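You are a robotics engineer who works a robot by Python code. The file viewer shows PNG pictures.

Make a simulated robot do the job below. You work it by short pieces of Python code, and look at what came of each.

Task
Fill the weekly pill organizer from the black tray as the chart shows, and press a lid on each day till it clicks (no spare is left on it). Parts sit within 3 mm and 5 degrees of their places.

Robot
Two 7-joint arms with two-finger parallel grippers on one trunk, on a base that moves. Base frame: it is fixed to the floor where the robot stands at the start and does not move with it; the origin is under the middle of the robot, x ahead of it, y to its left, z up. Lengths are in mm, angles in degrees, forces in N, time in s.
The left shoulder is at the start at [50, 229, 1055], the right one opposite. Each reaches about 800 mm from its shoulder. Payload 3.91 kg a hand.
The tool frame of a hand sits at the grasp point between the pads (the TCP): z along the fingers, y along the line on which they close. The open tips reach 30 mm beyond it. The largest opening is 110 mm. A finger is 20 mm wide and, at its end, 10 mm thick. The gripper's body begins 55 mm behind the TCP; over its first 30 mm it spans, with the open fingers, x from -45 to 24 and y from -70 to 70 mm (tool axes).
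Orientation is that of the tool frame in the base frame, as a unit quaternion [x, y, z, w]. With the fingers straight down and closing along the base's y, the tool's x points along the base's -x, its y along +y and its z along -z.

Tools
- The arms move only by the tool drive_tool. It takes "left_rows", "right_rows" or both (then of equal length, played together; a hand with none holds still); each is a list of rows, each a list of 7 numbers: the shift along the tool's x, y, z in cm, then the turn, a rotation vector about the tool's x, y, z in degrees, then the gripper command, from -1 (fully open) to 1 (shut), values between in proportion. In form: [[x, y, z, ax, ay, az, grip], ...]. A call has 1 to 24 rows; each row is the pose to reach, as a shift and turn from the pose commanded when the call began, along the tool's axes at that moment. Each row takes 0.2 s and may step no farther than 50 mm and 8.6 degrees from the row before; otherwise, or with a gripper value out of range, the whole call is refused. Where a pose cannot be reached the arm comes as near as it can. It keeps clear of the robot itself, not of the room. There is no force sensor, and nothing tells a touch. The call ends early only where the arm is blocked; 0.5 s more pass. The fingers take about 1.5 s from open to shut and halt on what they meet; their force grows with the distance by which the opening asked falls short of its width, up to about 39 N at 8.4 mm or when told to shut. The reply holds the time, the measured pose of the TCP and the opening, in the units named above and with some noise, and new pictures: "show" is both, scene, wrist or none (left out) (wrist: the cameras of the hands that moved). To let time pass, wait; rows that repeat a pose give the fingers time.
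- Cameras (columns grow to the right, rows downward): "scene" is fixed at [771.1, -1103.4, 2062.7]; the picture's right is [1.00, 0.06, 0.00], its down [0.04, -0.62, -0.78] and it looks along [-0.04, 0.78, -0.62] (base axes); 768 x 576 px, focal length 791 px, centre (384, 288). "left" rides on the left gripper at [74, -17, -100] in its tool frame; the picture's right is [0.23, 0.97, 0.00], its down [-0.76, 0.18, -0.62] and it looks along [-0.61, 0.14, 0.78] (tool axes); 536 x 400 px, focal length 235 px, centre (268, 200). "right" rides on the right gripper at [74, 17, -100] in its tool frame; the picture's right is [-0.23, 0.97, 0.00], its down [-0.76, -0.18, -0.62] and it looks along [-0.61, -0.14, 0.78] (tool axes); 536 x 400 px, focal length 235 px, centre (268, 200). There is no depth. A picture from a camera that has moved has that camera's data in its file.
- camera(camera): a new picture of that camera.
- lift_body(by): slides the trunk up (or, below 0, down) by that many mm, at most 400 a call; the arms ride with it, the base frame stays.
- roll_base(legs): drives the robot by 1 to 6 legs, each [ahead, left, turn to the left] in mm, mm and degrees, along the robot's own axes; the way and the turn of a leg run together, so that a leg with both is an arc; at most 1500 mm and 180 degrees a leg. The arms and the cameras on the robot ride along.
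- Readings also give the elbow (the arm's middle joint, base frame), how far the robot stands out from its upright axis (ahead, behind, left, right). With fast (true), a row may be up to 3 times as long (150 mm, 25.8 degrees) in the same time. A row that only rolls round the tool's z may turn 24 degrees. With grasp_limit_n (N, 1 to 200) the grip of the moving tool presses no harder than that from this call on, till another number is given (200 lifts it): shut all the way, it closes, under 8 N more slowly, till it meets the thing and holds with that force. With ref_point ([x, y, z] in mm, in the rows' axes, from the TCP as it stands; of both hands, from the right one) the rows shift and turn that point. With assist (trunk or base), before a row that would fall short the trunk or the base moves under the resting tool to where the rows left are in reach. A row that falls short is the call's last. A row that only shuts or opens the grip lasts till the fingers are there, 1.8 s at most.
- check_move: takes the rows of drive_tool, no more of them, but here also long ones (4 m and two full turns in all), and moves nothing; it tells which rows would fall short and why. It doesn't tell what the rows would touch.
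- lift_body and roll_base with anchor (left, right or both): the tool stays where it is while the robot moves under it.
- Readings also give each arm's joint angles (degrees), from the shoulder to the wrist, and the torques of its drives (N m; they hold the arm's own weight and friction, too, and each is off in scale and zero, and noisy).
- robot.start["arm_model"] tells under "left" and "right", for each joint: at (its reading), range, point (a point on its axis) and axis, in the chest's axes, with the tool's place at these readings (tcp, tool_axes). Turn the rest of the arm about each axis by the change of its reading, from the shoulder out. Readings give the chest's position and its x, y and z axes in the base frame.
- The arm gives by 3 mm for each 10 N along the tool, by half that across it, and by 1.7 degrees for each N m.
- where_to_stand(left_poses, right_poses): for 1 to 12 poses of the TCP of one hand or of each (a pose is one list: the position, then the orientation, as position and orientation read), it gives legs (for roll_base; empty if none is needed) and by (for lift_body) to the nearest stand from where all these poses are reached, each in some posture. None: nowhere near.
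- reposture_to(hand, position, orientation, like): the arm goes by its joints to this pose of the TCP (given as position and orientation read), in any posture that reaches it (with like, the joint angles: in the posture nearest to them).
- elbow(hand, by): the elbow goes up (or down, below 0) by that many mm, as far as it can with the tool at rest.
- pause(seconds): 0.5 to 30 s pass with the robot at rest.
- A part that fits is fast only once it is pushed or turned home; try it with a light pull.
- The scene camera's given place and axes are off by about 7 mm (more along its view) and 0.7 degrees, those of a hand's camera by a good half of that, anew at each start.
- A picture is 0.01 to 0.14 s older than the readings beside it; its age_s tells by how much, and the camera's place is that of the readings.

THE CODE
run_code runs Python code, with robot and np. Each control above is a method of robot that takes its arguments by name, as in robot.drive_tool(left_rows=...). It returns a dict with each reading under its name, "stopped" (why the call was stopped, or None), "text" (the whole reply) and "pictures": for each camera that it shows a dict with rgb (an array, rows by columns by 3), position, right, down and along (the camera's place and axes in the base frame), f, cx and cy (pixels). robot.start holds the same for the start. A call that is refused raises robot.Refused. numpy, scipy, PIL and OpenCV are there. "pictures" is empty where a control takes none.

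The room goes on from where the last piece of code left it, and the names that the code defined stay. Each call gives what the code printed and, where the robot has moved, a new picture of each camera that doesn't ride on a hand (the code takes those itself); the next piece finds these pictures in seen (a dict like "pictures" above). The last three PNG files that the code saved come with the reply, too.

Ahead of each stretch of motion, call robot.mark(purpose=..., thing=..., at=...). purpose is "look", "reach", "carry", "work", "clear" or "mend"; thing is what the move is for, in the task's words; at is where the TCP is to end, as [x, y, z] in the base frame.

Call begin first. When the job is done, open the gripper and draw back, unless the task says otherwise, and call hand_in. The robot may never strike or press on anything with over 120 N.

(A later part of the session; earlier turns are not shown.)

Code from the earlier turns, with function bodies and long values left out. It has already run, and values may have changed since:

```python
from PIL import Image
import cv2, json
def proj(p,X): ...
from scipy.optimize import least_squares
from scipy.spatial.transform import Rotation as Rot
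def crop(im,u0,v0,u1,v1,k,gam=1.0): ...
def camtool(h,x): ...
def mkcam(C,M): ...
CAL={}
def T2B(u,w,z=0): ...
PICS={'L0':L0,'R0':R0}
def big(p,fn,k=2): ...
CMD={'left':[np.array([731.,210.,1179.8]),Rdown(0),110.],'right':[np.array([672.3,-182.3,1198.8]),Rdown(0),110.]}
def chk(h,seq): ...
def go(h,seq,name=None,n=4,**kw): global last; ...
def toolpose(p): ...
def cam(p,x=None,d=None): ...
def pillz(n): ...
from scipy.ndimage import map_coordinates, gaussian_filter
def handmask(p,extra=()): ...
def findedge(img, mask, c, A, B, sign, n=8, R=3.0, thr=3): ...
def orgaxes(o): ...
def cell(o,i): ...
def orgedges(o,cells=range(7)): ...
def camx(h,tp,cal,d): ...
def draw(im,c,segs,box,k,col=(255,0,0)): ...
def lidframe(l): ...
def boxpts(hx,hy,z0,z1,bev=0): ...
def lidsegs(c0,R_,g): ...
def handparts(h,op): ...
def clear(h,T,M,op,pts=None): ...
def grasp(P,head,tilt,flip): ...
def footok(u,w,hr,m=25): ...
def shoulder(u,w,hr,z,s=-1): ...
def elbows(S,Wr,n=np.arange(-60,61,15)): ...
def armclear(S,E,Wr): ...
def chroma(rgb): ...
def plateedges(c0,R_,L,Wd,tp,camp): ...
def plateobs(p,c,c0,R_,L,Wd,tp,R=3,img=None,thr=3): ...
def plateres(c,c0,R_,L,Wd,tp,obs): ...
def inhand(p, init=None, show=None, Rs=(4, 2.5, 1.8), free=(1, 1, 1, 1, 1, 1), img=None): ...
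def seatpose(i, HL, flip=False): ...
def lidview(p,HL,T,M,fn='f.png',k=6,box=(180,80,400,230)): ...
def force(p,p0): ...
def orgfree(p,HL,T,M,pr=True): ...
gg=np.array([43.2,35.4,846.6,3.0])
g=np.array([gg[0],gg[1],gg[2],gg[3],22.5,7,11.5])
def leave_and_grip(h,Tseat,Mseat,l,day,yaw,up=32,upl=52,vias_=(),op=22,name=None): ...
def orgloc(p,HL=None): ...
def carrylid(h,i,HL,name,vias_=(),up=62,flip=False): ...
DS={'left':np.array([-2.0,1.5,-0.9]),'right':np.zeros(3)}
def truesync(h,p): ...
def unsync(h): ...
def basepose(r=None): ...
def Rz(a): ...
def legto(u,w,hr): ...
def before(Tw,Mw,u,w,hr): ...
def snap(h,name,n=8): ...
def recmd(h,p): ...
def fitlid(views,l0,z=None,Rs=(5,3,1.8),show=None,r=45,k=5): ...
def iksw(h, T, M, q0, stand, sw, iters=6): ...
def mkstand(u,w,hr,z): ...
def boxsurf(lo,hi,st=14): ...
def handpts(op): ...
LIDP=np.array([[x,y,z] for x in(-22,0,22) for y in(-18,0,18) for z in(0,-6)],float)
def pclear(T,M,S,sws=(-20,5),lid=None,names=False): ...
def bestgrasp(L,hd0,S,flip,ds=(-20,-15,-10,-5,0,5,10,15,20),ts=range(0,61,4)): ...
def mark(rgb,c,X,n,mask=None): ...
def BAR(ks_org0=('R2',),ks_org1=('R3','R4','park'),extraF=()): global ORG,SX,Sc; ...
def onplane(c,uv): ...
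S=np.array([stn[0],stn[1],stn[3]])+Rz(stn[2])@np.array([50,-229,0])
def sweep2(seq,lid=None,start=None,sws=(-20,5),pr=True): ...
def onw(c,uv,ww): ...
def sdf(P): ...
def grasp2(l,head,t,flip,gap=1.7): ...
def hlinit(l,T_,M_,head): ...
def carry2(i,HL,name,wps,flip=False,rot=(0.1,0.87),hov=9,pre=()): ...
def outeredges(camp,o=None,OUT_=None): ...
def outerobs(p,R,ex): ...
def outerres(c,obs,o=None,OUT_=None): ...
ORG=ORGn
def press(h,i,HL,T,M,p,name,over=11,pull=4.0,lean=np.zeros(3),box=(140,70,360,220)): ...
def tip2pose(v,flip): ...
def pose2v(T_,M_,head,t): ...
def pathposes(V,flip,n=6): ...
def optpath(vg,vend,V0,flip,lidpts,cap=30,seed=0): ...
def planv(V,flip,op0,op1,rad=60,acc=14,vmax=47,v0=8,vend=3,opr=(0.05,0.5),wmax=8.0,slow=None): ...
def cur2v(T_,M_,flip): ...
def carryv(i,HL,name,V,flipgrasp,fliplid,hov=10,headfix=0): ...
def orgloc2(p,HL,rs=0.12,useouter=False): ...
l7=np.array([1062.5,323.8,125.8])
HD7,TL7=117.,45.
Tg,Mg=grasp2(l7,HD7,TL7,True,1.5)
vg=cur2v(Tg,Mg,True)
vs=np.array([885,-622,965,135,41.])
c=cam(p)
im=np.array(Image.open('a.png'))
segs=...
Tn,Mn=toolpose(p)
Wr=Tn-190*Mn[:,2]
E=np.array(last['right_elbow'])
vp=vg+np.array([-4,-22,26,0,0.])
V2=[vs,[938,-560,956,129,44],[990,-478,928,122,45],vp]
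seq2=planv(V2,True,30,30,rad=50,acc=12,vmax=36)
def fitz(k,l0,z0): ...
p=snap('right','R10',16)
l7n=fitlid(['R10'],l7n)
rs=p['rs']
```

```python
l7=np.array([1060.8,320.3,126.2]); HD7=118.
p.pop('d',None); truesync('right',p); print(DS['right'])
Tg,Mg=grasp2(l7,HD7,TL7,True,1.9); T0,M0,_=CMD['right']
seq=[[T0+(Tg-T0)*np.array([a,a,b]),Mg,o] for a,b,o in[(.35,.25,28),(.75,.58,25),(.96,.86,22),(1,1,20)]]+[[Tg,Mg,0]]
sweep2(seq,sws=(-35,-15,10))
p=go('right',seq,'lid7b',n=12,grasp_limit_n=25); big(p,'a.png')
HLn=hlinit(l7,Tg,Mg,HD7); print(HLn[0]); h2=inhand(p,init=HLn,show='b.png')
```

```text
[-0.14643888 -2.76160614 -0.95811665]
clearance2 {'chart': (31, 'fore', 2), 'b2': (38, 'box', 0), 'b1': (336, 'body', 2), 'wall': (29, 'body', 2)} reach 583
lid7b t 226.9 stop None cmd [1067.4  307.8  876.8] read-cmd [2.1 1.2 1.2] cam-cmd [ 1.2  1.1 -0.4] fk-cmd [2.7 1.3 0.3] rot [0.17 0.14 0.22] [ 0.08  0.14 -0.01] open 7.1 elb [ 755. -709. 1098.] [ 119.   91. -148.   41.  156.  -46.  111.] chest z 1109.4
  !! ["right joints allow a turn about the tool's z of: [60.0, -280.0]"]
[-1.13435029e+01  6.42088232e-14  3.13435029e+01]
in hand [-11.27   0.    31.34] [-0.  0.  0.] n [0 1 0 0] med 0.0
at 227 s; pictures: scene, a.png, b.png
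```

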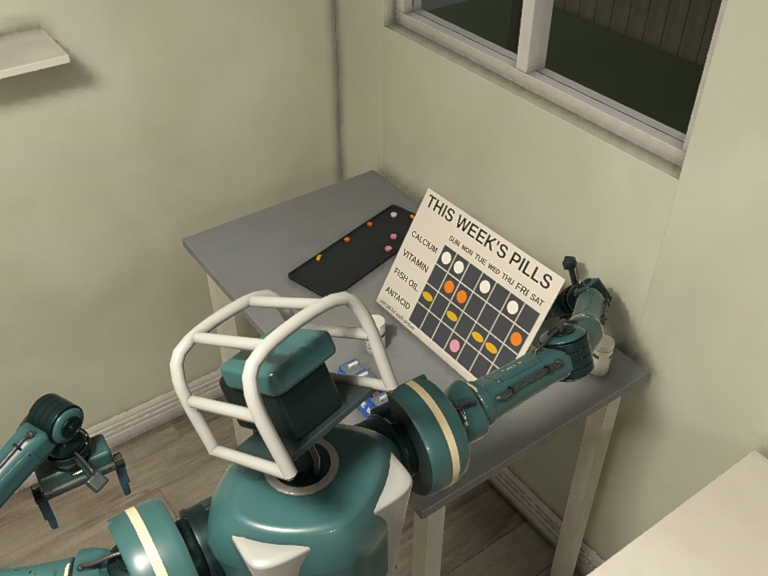

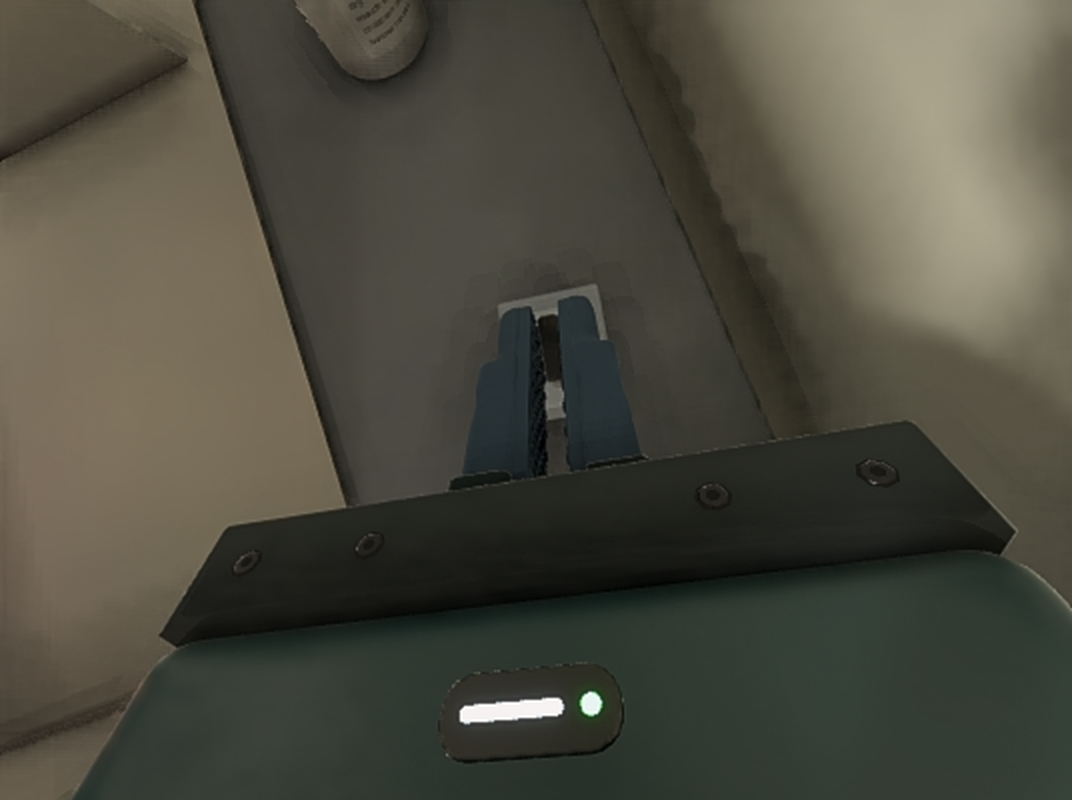

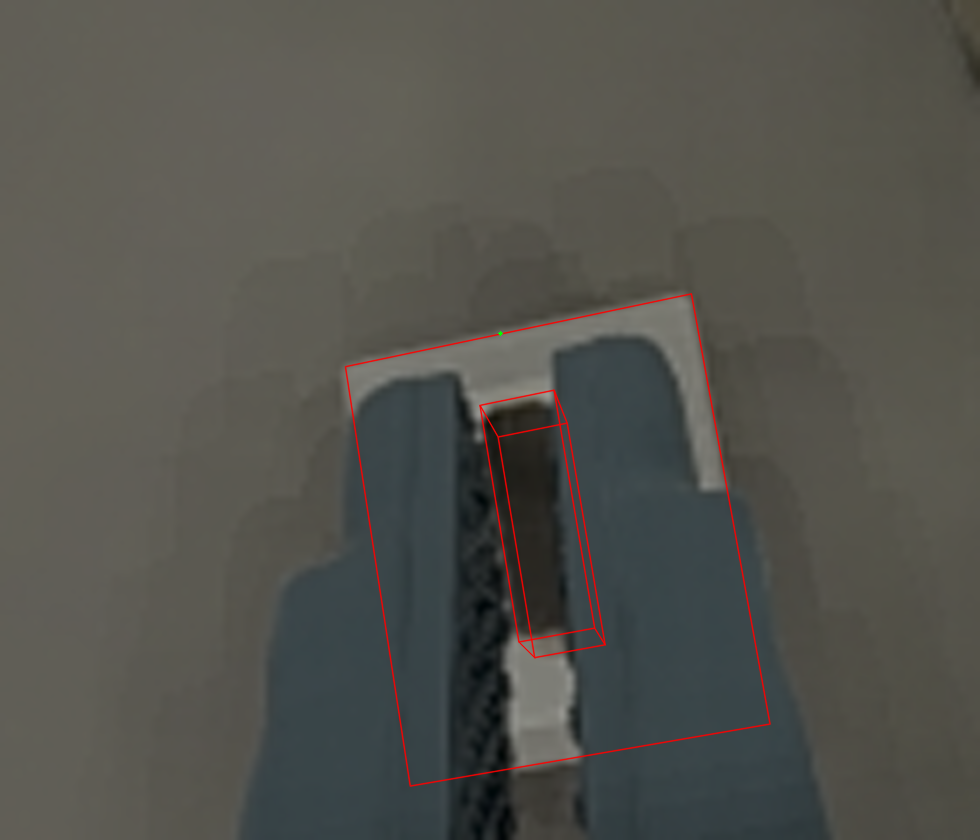

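```python
HL=(HLn[0]+np.array([0.05,0,0]),HLn[1]); lidpts=LIDP@HL[1].T+HL[0]
off=unsync('right'); print(off)
v0=cur2v(*CMD['right'][:2],True); print(v0)
V=[v0,v0+[-1,-4,18,0,0],[990,-478,932,122,45],[935,-562,960,129,44],[882,-625,972,136,42],[785,-648,972,158,40],[665,-560,960,192,42]]
seq,T,M,ok=carryv(2,HL,'lid7c',V,True,True,hov=10,headfix=360); print(len(seq),ok)
sweep2(seq,lidpts,sws=(-35,-15,15))
print(pclear(T,M,S,(-35,-15,15),lidpts,True))
```

```text
[0.14643888 2.76160614 0.95811665]
[1031.66753317 -403.33394192  856.52918447  118.           45.        ]
end [ 548.6 -403.4  893.4  218.4   45. ]
clearance2 {'chart': (31, 'fore', 0), 'b2': (34, 'lid', 6), 'b1': (50, 'body', 21), 'wall': (28, 'body', 0)} reach 583
22 rows: every row is in reach
22 True
clearance2 {'chart': (29, 'fore', 0), 'b2': (34, 'lid', 6), 'b1': (50, 'body', 21), 'wall': (28, 'body', 0)} reach 583
({'chart': (64, 'fore'), 'b2': (217, 'fore'), 'b1': (48, 'body'), 'wall': (305, 'fore')}, 406)
at 227 s; pictures: scene
```

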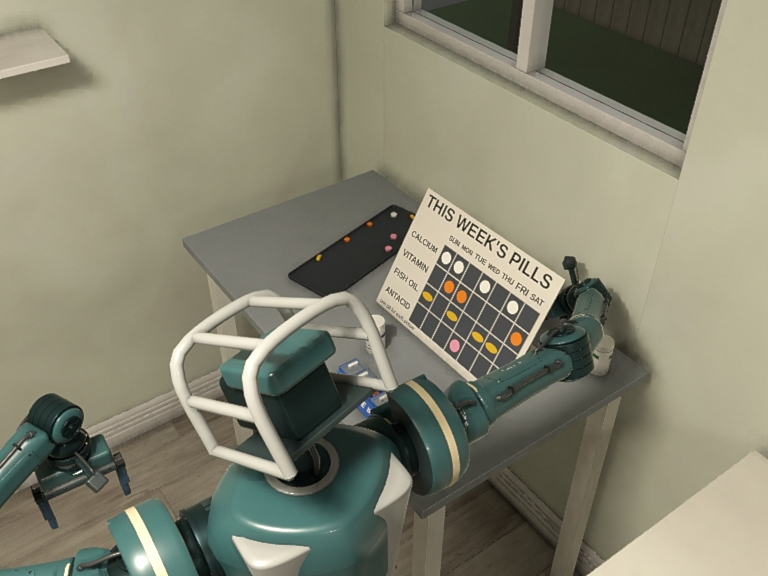

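```python
robot.mark(purpose='carry',thing='the last lid, to TUE',at=[float(v) for v in T])
p=go('right',seq,'lid7c',n=16); big(p,'a.png')
box=np.array([170,80,390,240]); c=cam(p); im=crop(p['rgb'],*box,6,0.8).copy(); raw=im.copy()
draw(im,mkcam(*camtool('right',CAL['right'])),lidsegs(*HL,g)[12:],box,6)
for i in (0,1,3,4): draw(im,c,lidsegs(cell(ORG,i)+[0,0,gg[3]],lidframe([0,0,ORG[2]]),g),box,6,(0,255,0))
Image.fromarray(im).save('b.png'); Image.fromarray(raw).save('c.png')
```

```text
lid7c t 231.7 stop None cmd [697.1  40.7 914.6] read-cmd [-0.3 -1.7 -3.1] cam-cmd [-1.5 -0.2 -5. ] fk-cmd [-0.5 -1.6 -3.2] rot [-0.28 -0.39  0.26] [-0.27 -0.45  0.08] open 7.1 elb [ 759. -693. 1108.] [ 104.   88. -116.  105.  133.  -72.   92.] chest z 1110.1
  !! ["right joints allow a turn about the tool's z of: [80.0, -260.0]"]
at 232 s; pictures: scene, a.png, b.png, c.png
```

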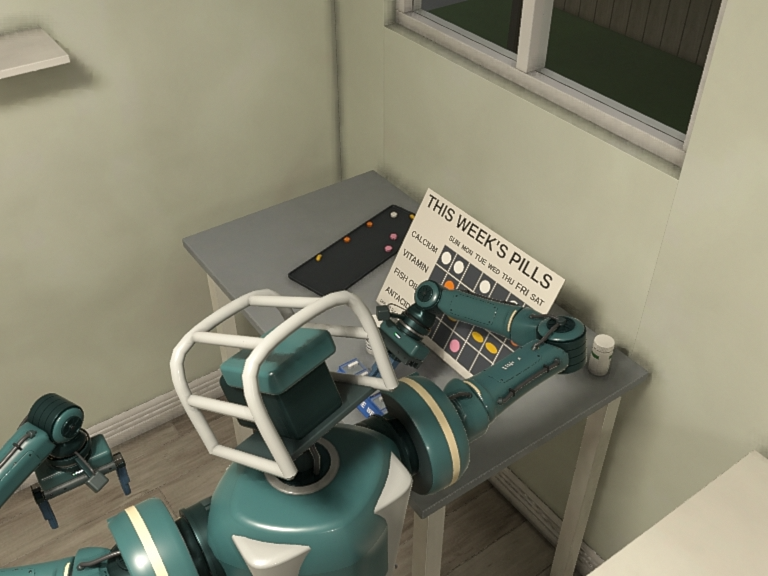

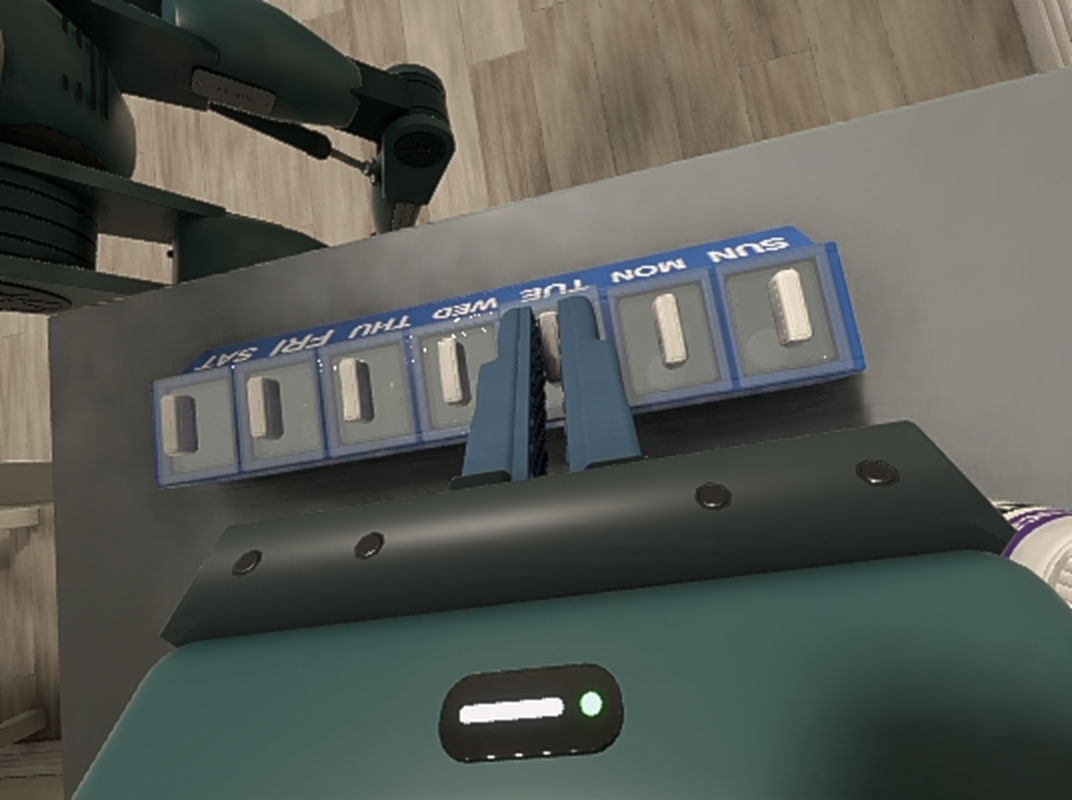

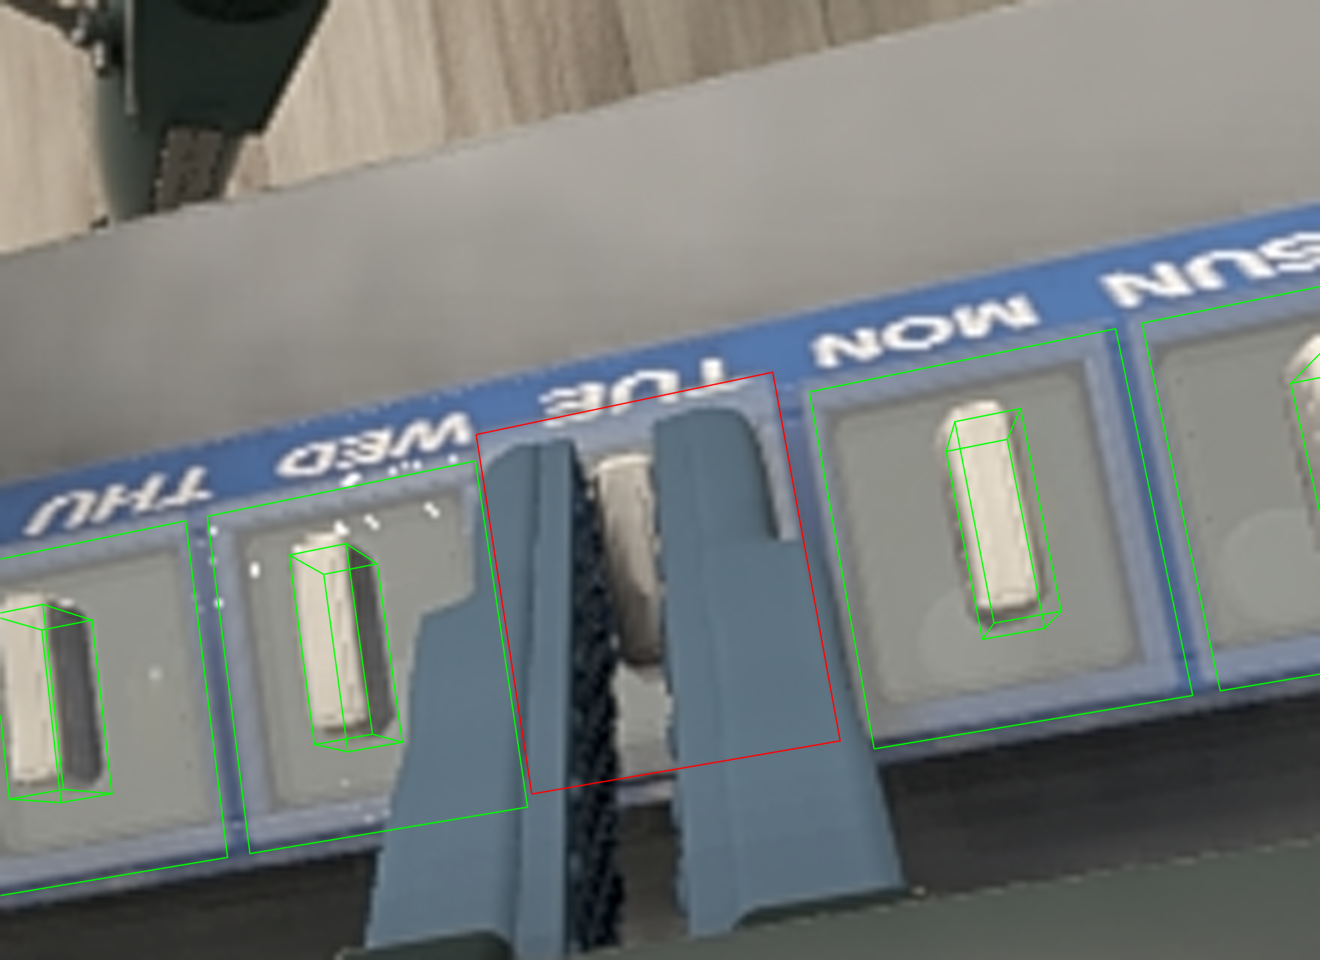

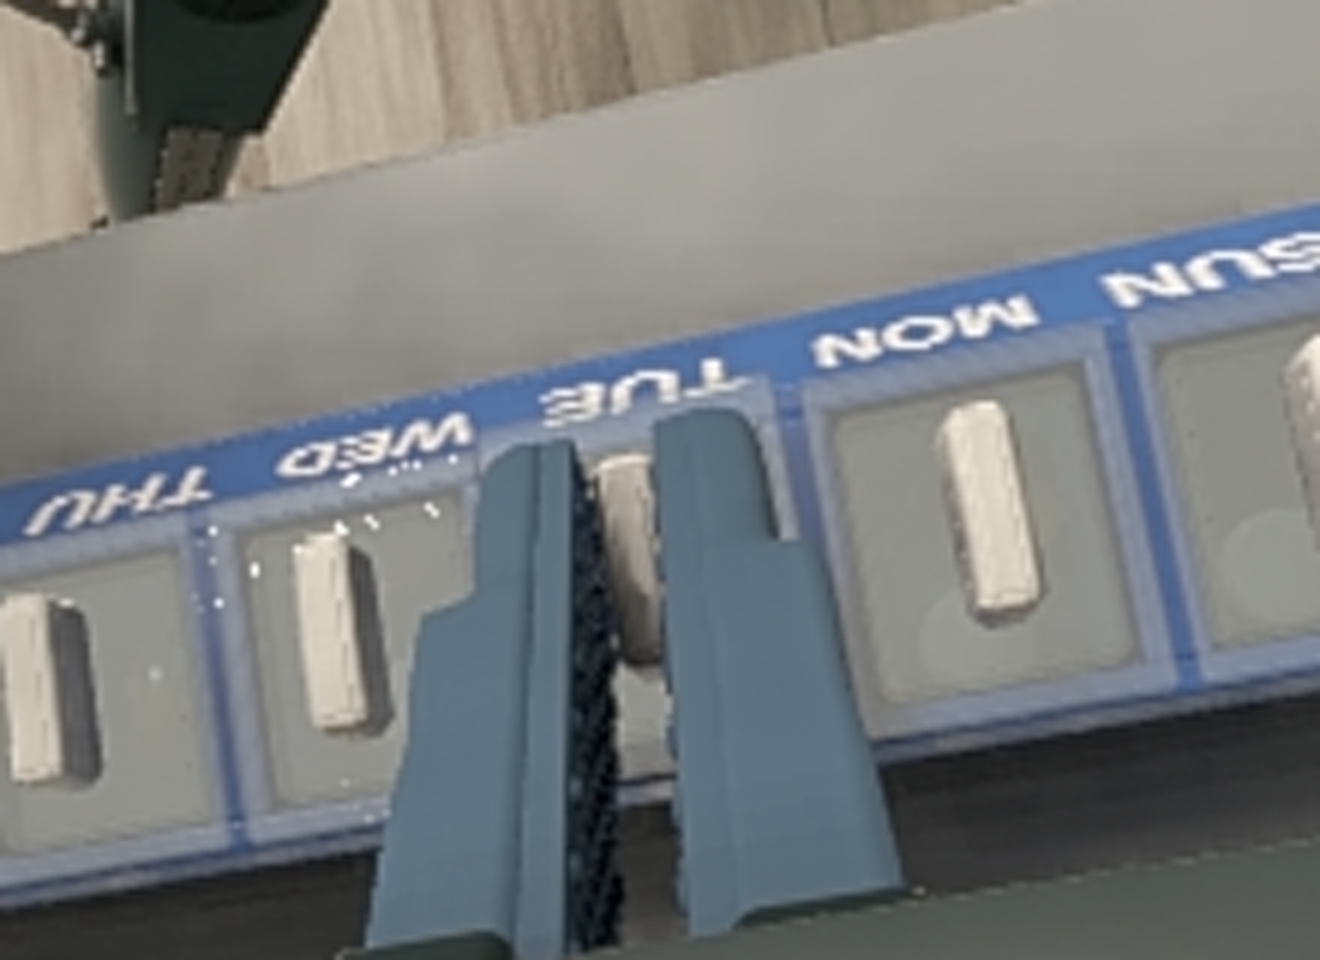

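```python
def topfit(p,HL,T,M,cells=(0,1,3,4,5,6),sig=(4,4,4,.3,.3,1.),show=None,box=(70,90,450,260),k=4,ex=None):
    h=p['h']; tp=toolpose(p); d=np.zeros(6); a=p['rgb'].astype(float); img=gaussian_filter(a[...,1]-a[...,2],0.4)*-1   # bluer outside
    ex=[boxpts(23,19,-5,1)@HL[1].T+HL[0]] if ex is None else ex; sc=np.array([0,0.])
    def ed(sc): o=np.array(ORG,float); o[5:7]+=sc; return orgedges(o,cells)
    for R in(3.5,2.5,1.8):
        p['d']=d; c=cam(p); m=handmask(p,ex)
        for i in cells:
            tb=proj(c,boxpts(12,4.5,3,15)@lidframe([0,0,ORG[2]]).T+cell(ORG,i)); cv2.fillConvexPoly(m,cv2.convexHull(tb.round().astype(np.int32)),1)
        ob=[(j,t,uv,nn) for j,(A,B,sg) in enumerate(ed(sc)) for t,uv,nn in findedge(img,m,c,A,B,sg,n=7,R=R,thr=5)]
        def f(x):
            c=camx(h,tp,CAL[h],x[:6]); E=ed(x[6:]); X=np.array([E[j][0]+t*(E[j][1]-E[j][0]) for j,t,_,_ in ob])
            return np.r_[((proj(c,X)-np.array([q[2] for q in ob]))*np.array([q[3] for q in ob])).sum(1)/0.35,x[:6]/sig,x[6:]/1.5]
        r=least_squares(f,np.r_[d,sc],loss='soft_l1'); d=r.x[:6]; sc=r.x[6:]
    p['d']=d; c=cam(p); l=c['T']+c['Rt']@HL[0]-(T+M@HL[0]); eu,ew=orgaxes(ORG); rv=Rot.from_matrix(c['Rt']@M.T).as_rotvec()
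    print('d',d.round(2),'size',sc.round(2),'n',len(ob),'med',np.median(np.abs(r.fun)).round(2),'lid-seat (u,w,z)',np.round([l@eu,l@ew,l[2]],2),'rot u,w,z',np.degrees([rv@eu,rv@ew,rv[2]]).round(2),'z by reading',(tp[0][2]-T[2]).round(1))
    if show:
        box=np.array(box); im=crop(p['rgb'],*box,k,0.8).copy(); draw(im,mkcam(*camtool(h,CAL[h])),lidsegs(*HL,g)[12:],box,k)
        for i in cells: draw(im,c,lidsegs(cell(ORG,i)+[0,0,gg[3]],lidframe([0,0,ORG[2]]),g),box,k,(0,255,0))
        for _,_,uv,_ in ob: cv2.circle(im,tuple(((uv-box[:2]+.5)*k).astype(int)),2,(255,255,0),-1)
        Image.fromarray(im).save(show)
    return d
topfit(p,HL,T,M,cells=(1,3)); topfit(p,HL,T,M,cells=(0,1,3,4)); topfit(p,HL,T,M,sig=(4,4,4,2,2,2)); topfit(p,HL,T,M,show='b.png')
```

```text
d [ 1.8   0.41  1.19 -0.05 -0.02  0.03] size [0.22 3.28] n 27 med 0.25 lid-seat (u,w,z) [ 0.66 -1.76  7.13] rot u,w,z [-0.49 -0.15  0.24] z by reading 6.0
d [ 0.63  0.73 -2.52  0.11  0.12 -0.01] size [-0.54  3.59] n 67 med 0.3 lid-seat (u,w,z) [-0.07 -0.66  3.42] rot u,w,z [-0.28 -0.13  0.21] z by reading 6.0
d [ 0.22  1.2  -1.74 -0.33 -0.52  0.11] size [-0.53  3.49] n 84 med 0.3 lid-seat (u,w,z) [ 0.02 -0.45  4.15] rot u,w,z [-1.02 -0.36  0.32] z by reading 6.0
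d [ 0.36  1.16 -1.7  -0.34 -0.38  0.1 ] size [-0.5   3.51] n 84 med 0.33 lid-seat (u,w,z) [ 0.05 -0.53  4.22] rot u,w,z [-0.94 -0.24  0.31] z by reading 6.0
at 232 s; pictures: b.png
```

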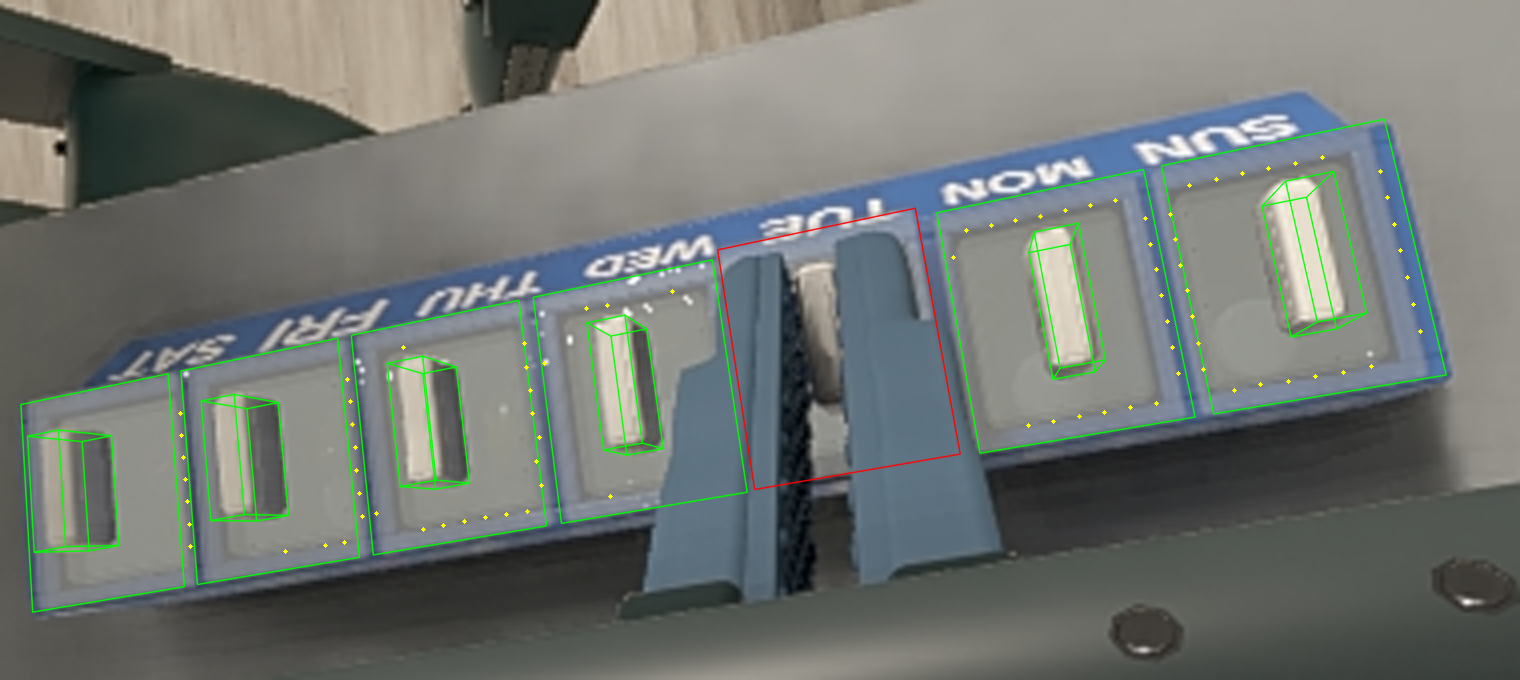

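```python
def topfit2(p,HL,T,M,cells=(0,1,3,4,5,6),sig=(4,4,3,.3,.3,1.),show=None,box=(70,90,450,260),k=4,ex=None,side=True):
    h=p['h']; tp=toolpose(p); a=p['rgb'].astype(float); blue=gaussian_filter(a[...,2]-a[...,1],0.4); br=gaussian_filter(a[...,0],0.3)
    ex=[boxpts(23,19,-5,1)@HL[1].T+HL[0]] if ex is None else ex; eu,ew=orgaxes(ORG); x=np.zeros(9)
    def ed(s):
        E=[]
        for i in cells:
            c0=cell(ORG,i); A=eu*(18.2+s[0]); b=ew*13
            E+=[(c0-A-b,c0-A+b,-eu,0),(c0+A-b,c0+A+b,eu,0)]
            ct=c0+[0,0,14.5]; tw=ew*(3.3+s[1]); tl=eu*9
            for sg in(-1,1):
                if i==0 and sg==-1: continue
                E.append((ct+sg*tw-tl,ct+sg*tw+tl,-sg*ew,1))
        return E
    for R in(3,2.2,1.6):
        p['d']=x[:6]; c=cam(p); m=handmask(p,ex)
        ob=[(j,t,uv,nn) for j,(A,B,sg,kd) in enumerate(ed(x[6:])) for t,uv,nn in findedge(br if kd else blue,m,c,A,B,sg,n=6,R=R,thr=14 if kd else 4)]
        def f(x):
            c=camx(h,tp,CAL[h],x[:6]); E=ed(x[6:]); X=np.array([E[j][0]+t*(E[j][1]-E[j][0]) for j,t,_,_ in ob])
            return np.r_[((proj(c,X)-np.array([q[2] for q in ob]))*np.array([q[3] for q in ob])).sum(1)/0.35,x[:6]/sig,x[6:]/1.]
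        r=least_squares(f,x,loss='soft_l1'); x=r.x
    d=x[:6]; p['d']=d; c=cam(p); l=c['T']+c['Rt']@HL[0]-(T+M@HL[0]); rv=Rot.from_matrix(c['Rt']@M.T).as_rotvec()
    print('d',d.round(2),'size',x[6:8].round(2),'n',len(ob),'med',np.median(np.abs(r.fun)).round(2),'lid-seat (u,w,z)',np.round([l@eu,l@ew,l[2]],2),'rot u,w,z',np.degrees([rv@eu,rv@ew,rv[2]]).round(2),'z by reading',(tp[0][2]-T[2]).round(1))
    if show:
        box=np.array(box); im=crop(p['rgb'],*box,k,0.8).copy(); draw(im,mkcam(*camtool(h,CAL[h])),lidsegs(*HL,g)[12:],box,k)
        for i in cells: draw(im,c,lidsegs(cell(ORG,i)+[0,0,gg[3]],lidframe([0,0,ORG[2]]),g),box,k,(0,255,0))
        for _,_,uv,_ in ob: cv2.circle(im,tuple(((uv-box[:2]+.5)*k).astype(int)),2,(255,0,255),-1)
        Image.fromarray(im).save(show)
    return d
topfit2(p,HL,T,M,cells=(1,3)); topfit2(p,HL,T,M,cells=(0,1,3,4)); topfit2(p,HL,T,M,sig=(4,4,4,2,2,2)); topfit2(p,HL,T,M,show='b.png')
```

```text
d [ 0.95  1.99  2.57 -0.06 -0.01  0.02] size [ 0.45 -0.13] n 42 med 0.26 lid-seat (u,w,z) [0.96 0.02 8.52] rot u,w,z [-0.49 -0.12  0.23] z by reading 6.0
d [ 0.91  2.07  2.58 -0.16 -0.07  0.07] size [ 0.45 -0.14] n 84 med 0.27 lid-seat (u,w,z) [0.98 0.03 8.53] rot u,w,z [-0.61 -0.11  0.28] z by reading 6.0
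d [ 1.12  2.05  2.53 -0.13  0.18  0.06] size [ 0.46 -0.14] n 122 med 0.28 lid-seat (u,w,z) [ 1.04 -0.02  8.53] rot u,w,z [-0.43  0.07  0.27] z by reading 6.0
d [ 1.01  1.97  2.58 -0.02  0.04  0.06] size [ 0.45 -0.14] n 122 med 0.28 lid-seat (u,w,z) [ 1.   -0.02  8.53] rot u,w,z [-0.43 -0.11  0.27] z by reading 6.0
at 232 s; pictures: b.png
```

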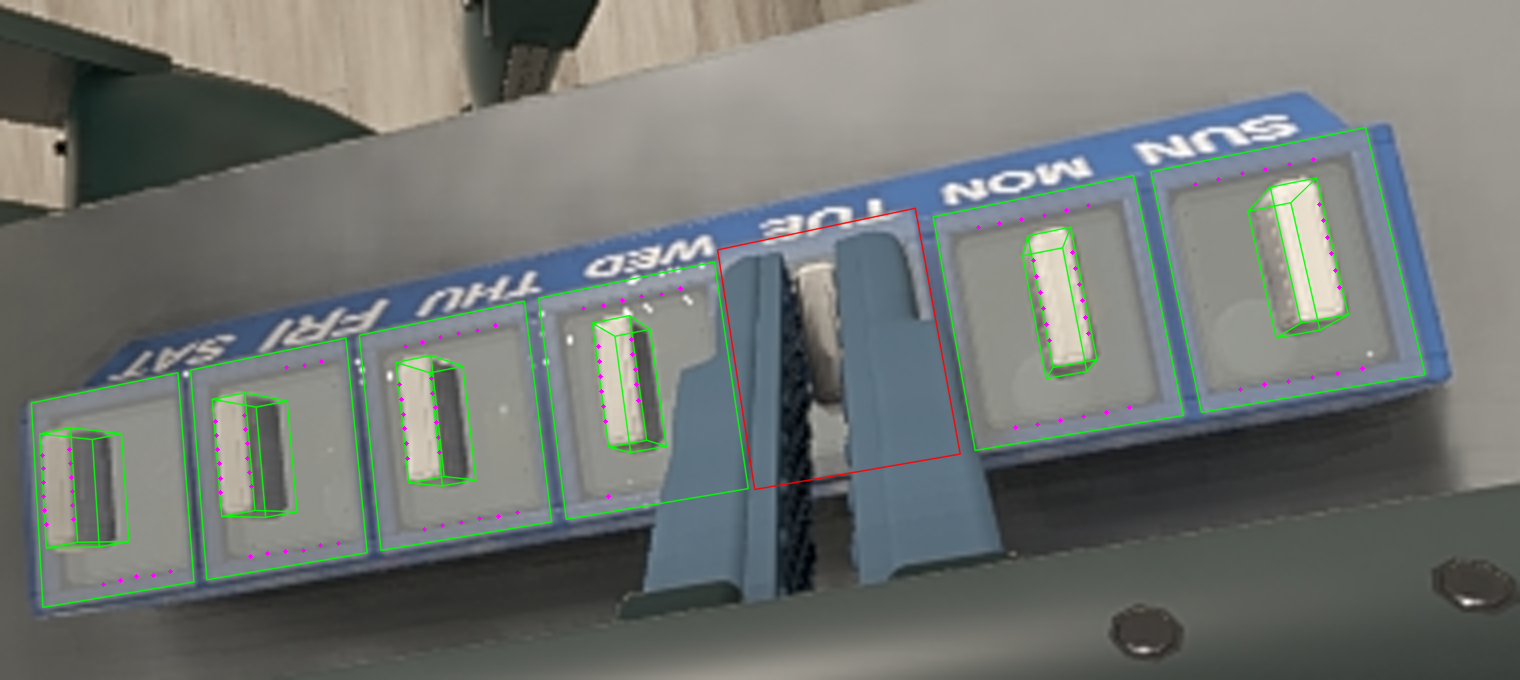

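```python
eu,ew=orgaxes(ORG)
p['d'][2]-=0.6
truesync('right',p); print(DS['right']); z0=CMD['right'][0][2]-T[2]; over=11.5; lean=-1.5*eu
zs=[z0-1.5,4.8,2.5,0,-4,-8,-over,-over,-5,0,4.0]
seq=[[T+[0,0,z]+lean*max(0,-z)/over,M,0] for z in zs]
robot.mark(purpose='work',thing='press the lid on TUE and try it with a light pull',at=[float(v) for v in T])
q=go('right',seq,'lid7g',n=12); topfit2(q,HL,T,M,sig=(4,4,4,2,2,2),show='b.png'); force(q,p)
Image.fromarray(crop(q['rgb'],170,100,390,240,6,0.8)).save('c.png')
```

```text
[ 0.56285985  0.80000798 -2.03930605]
lid7g t 234.3 stop None cmd [697.1  40.7 908.6] read-cmd [-0.8 -2.2 -1.3] cam-cmd [-0.2 -2.7 -1.6] fk-cmd [ 0.4 -3.6 -0.8] rot [ 0.32 -0.11 -0.28] [ 0.16 -0.13 -0.28] open 7.2 elb [ 757. -695. 1109.] [ 103.   89. -116.  105.  133.  -71.   92.] chest z 1110.0
  !! ["right joints allow a turn about the tool's z of: [80.0, -260.0]"]
d [ 0.37  3.67 -1.27 -0.6   0.1   0.09] size [ 0.42 -0.14] n 119 med 0.28 lid-seat (u,w,z) [0.78 0.55 1.35] rot u,w,z [-0.25  0.21 -0.15] z by reading 2.6
force on the thing (u,w,z) [ 1.3 -0.7  4. ] moment [-0.08 -0.15 -0.04]
at 234 s; pictures: scene, b.png, c.png
```

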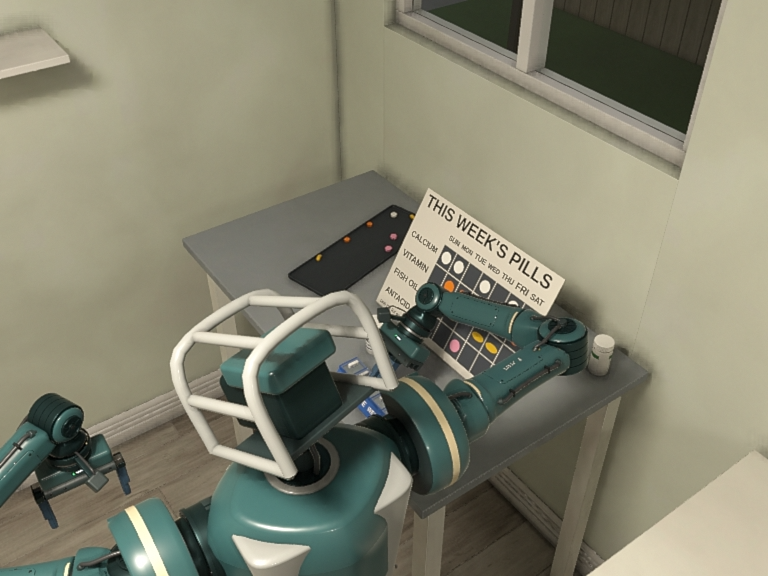

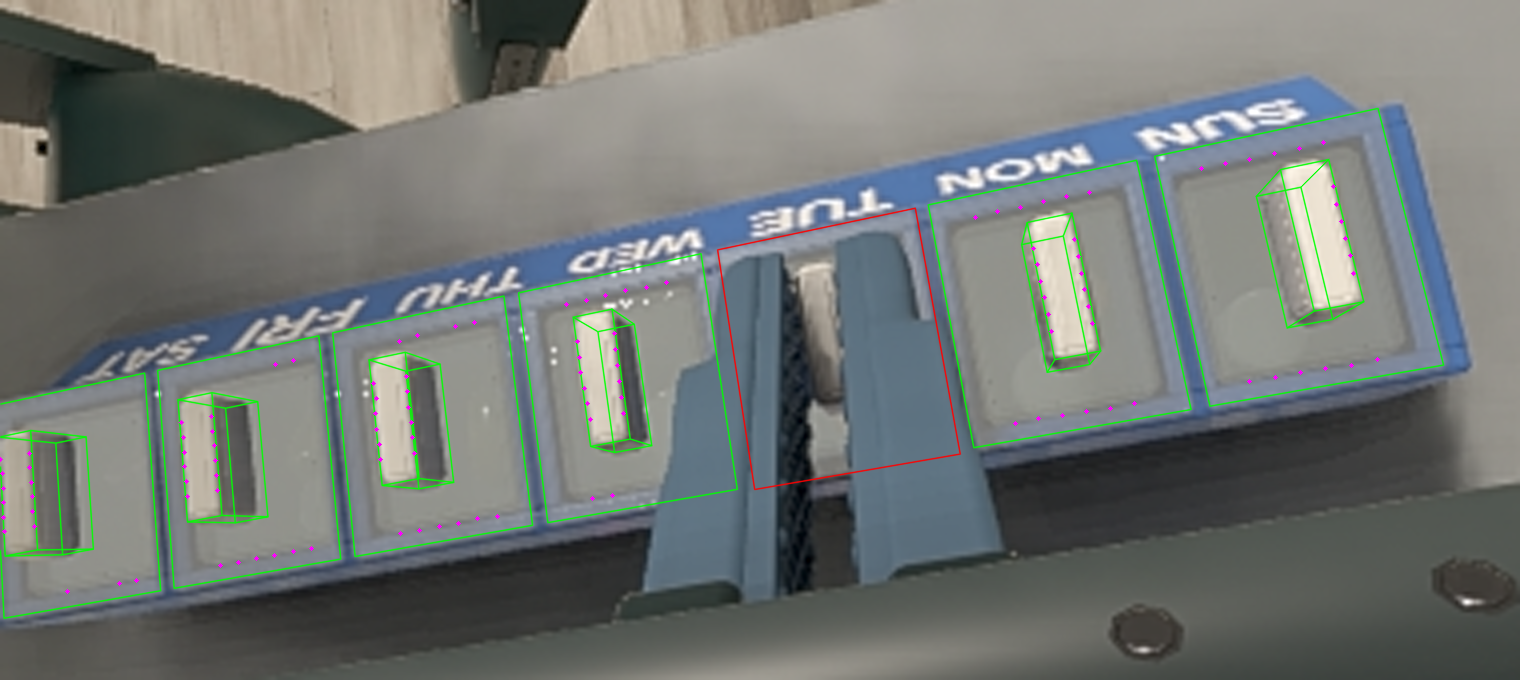

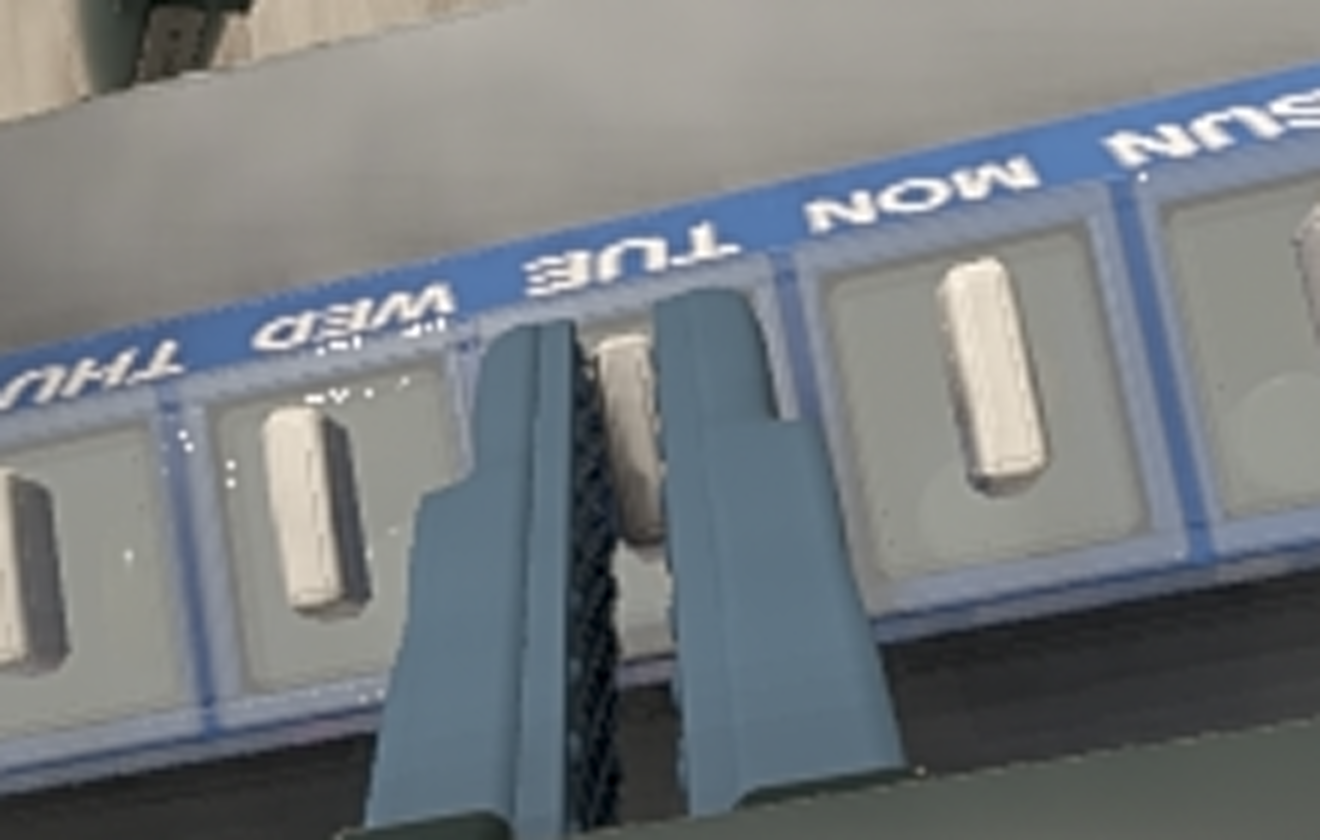

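```python
robot.mark(purpose='work',thing='set the organizer down by the TUE lid',at=[float(v) for v in T])
sh=np.array([0.3,1.2,0])
q2=go('right',[[T+sh*.5+[0,0,1.5],M,0],[T+sh+[0,0,-0.3],M,0]],'lid7h',n=12); topfit2(q2,HL,T,M,sig=(4,4,4,2,2,2),show='b.png'); force(q2,p)
```

```text
lid7h t 235.0 stop None cmd [697.4  41.9 904.3] read-cmd [-0.7 -2.4  1.6] cam-cmd [-0.6 -3.3 -0.6] fk-cmd [-0.3 -3.1  0.1] rot [-0.03 -0.08 -0.14] [-0.01 -0.09 -0.27] open 7.2 elb [ 758. -693. 1108.] [ 102.   88. -116.  105.  133.  -70.   91.] chest z 1110.2
  !! ["right joints allow a turn about the tool's z of: [80.0, -260.0]"]
d [ 0.49  2.95  0.98 -0.34  0.55  0.01] size [ 0.46 -0.14] n 123 med 0.29 lid-seat (u,w,z) [0.81 0.52 1.35] rot u,w,z [ 0.04  0.59 -0.15] z by reading 0.2
force on the thing (u,w,z) [ 0.3 -0.2  1.2] moment [-0.05  0.05  0.02]
at 235 s; pictures: scene, b.png
```

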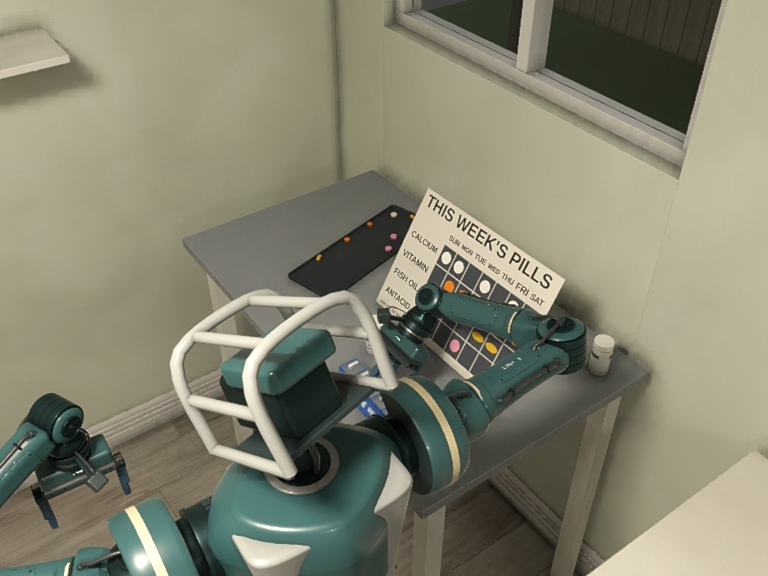

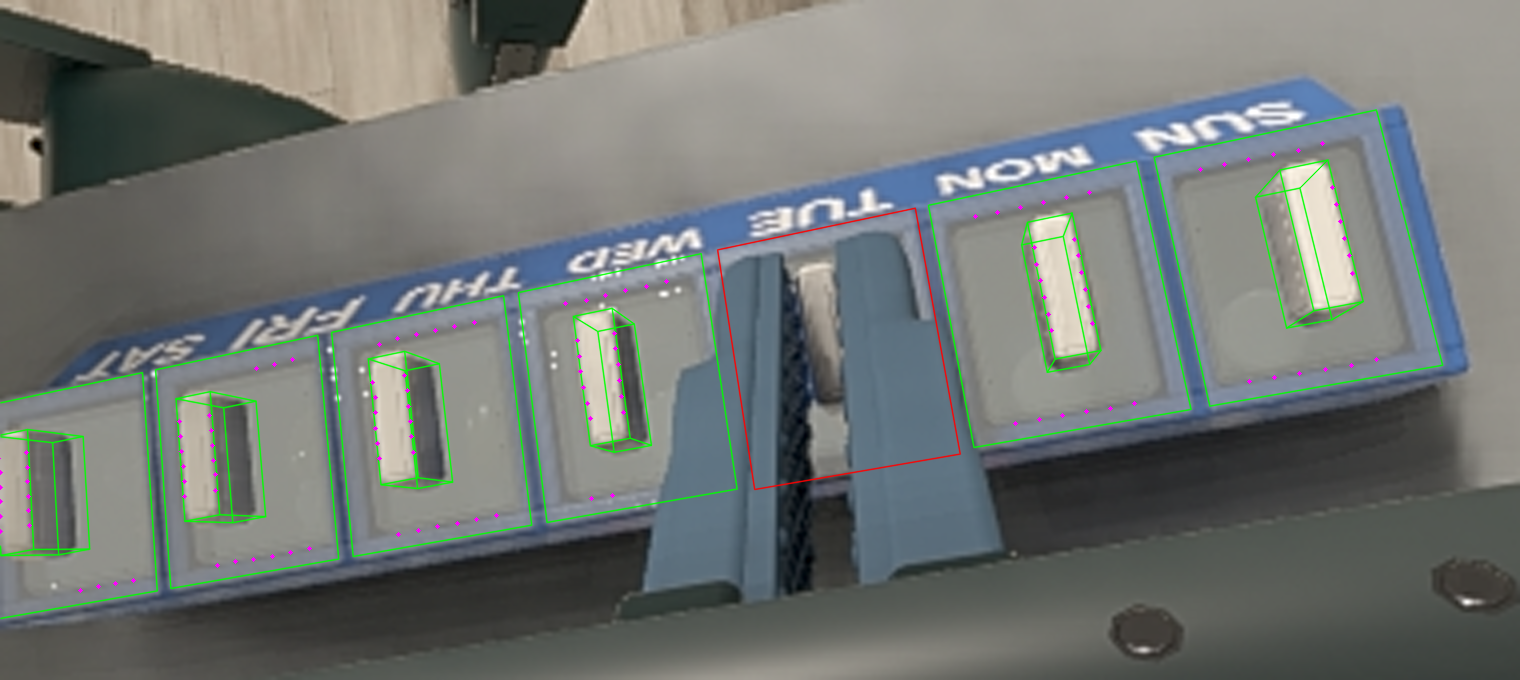

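```python
T0,M0,_=CMD['right']; Ts=T0+[0,0,-1.5]
pre=[[Ts,M0,0],[Ts,M0,18]]
v0=cur2v(Ts,M0,True); v0[3]+=360
V=[v0,v0+[6,0,45,0,0],[585,-425,960,218.4,43],[600,-450,1010,218.4,40]]
seq=pre+planv(V,True,18,110,rad=40,acc=10,vmax=36,vend=3,opr=(0.3,0.9))
sweep2(seq,sws=(-25,-5,15)); ok=chk('right',seq); print([round(s[2]) for s in seq],[round((s[0]+30*s[1][:,2])[2]) for s in seq])
if ok:
    robot.mark(purpose='clear',thing='the pill organizer',at=[float(v) for v in seq[-1][0]])
    p=go('right',seq,'end',n=16); big(p,'a.png')
    X=np.array([cell(ORG,3)]); u,v=proj(cam(p),X[0]).astype(int)
    Image.fromarray(crop(p['rgb'],max(0,u-150),max(0,v-70),u+150,v+70,5,0.8)).save('b.png')
```

```text
clearance2 {'chart': (65, 'fore', 0), 'b2': (217, 'fore', 3), 'b1': (47, 'body', 0), 'wall': (304, 'fore', 4)} reach 408
9 rows: every row is in reach
[0, 18, 18, 18, 39, 73, 100, 110, 110] [882, 882, 894, 915, 942, 967, 989, 1004, 1010]
end t 237.5 stop None cmd [ 764.8   35.2 1033. ] read-cmd [-0.6 -2.5 -2.3] cam-cmd [-2.2 -3.2 -2.8] fk-cmd [-1.5 -0.9 -0.3] rot [-0.05  0.07 -0.26] [-0.14  0.02 -0.41] open 109.9 elb [ 752. -740. 1092.] [115.  98. -99. 107. 131. -97. 106.] chest z 1108.3
  !! ["right joints allow a turn about the tool's z of: [60.0, -280.0]"]
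at 237 s; pictures: scene, a.png, b.png
```

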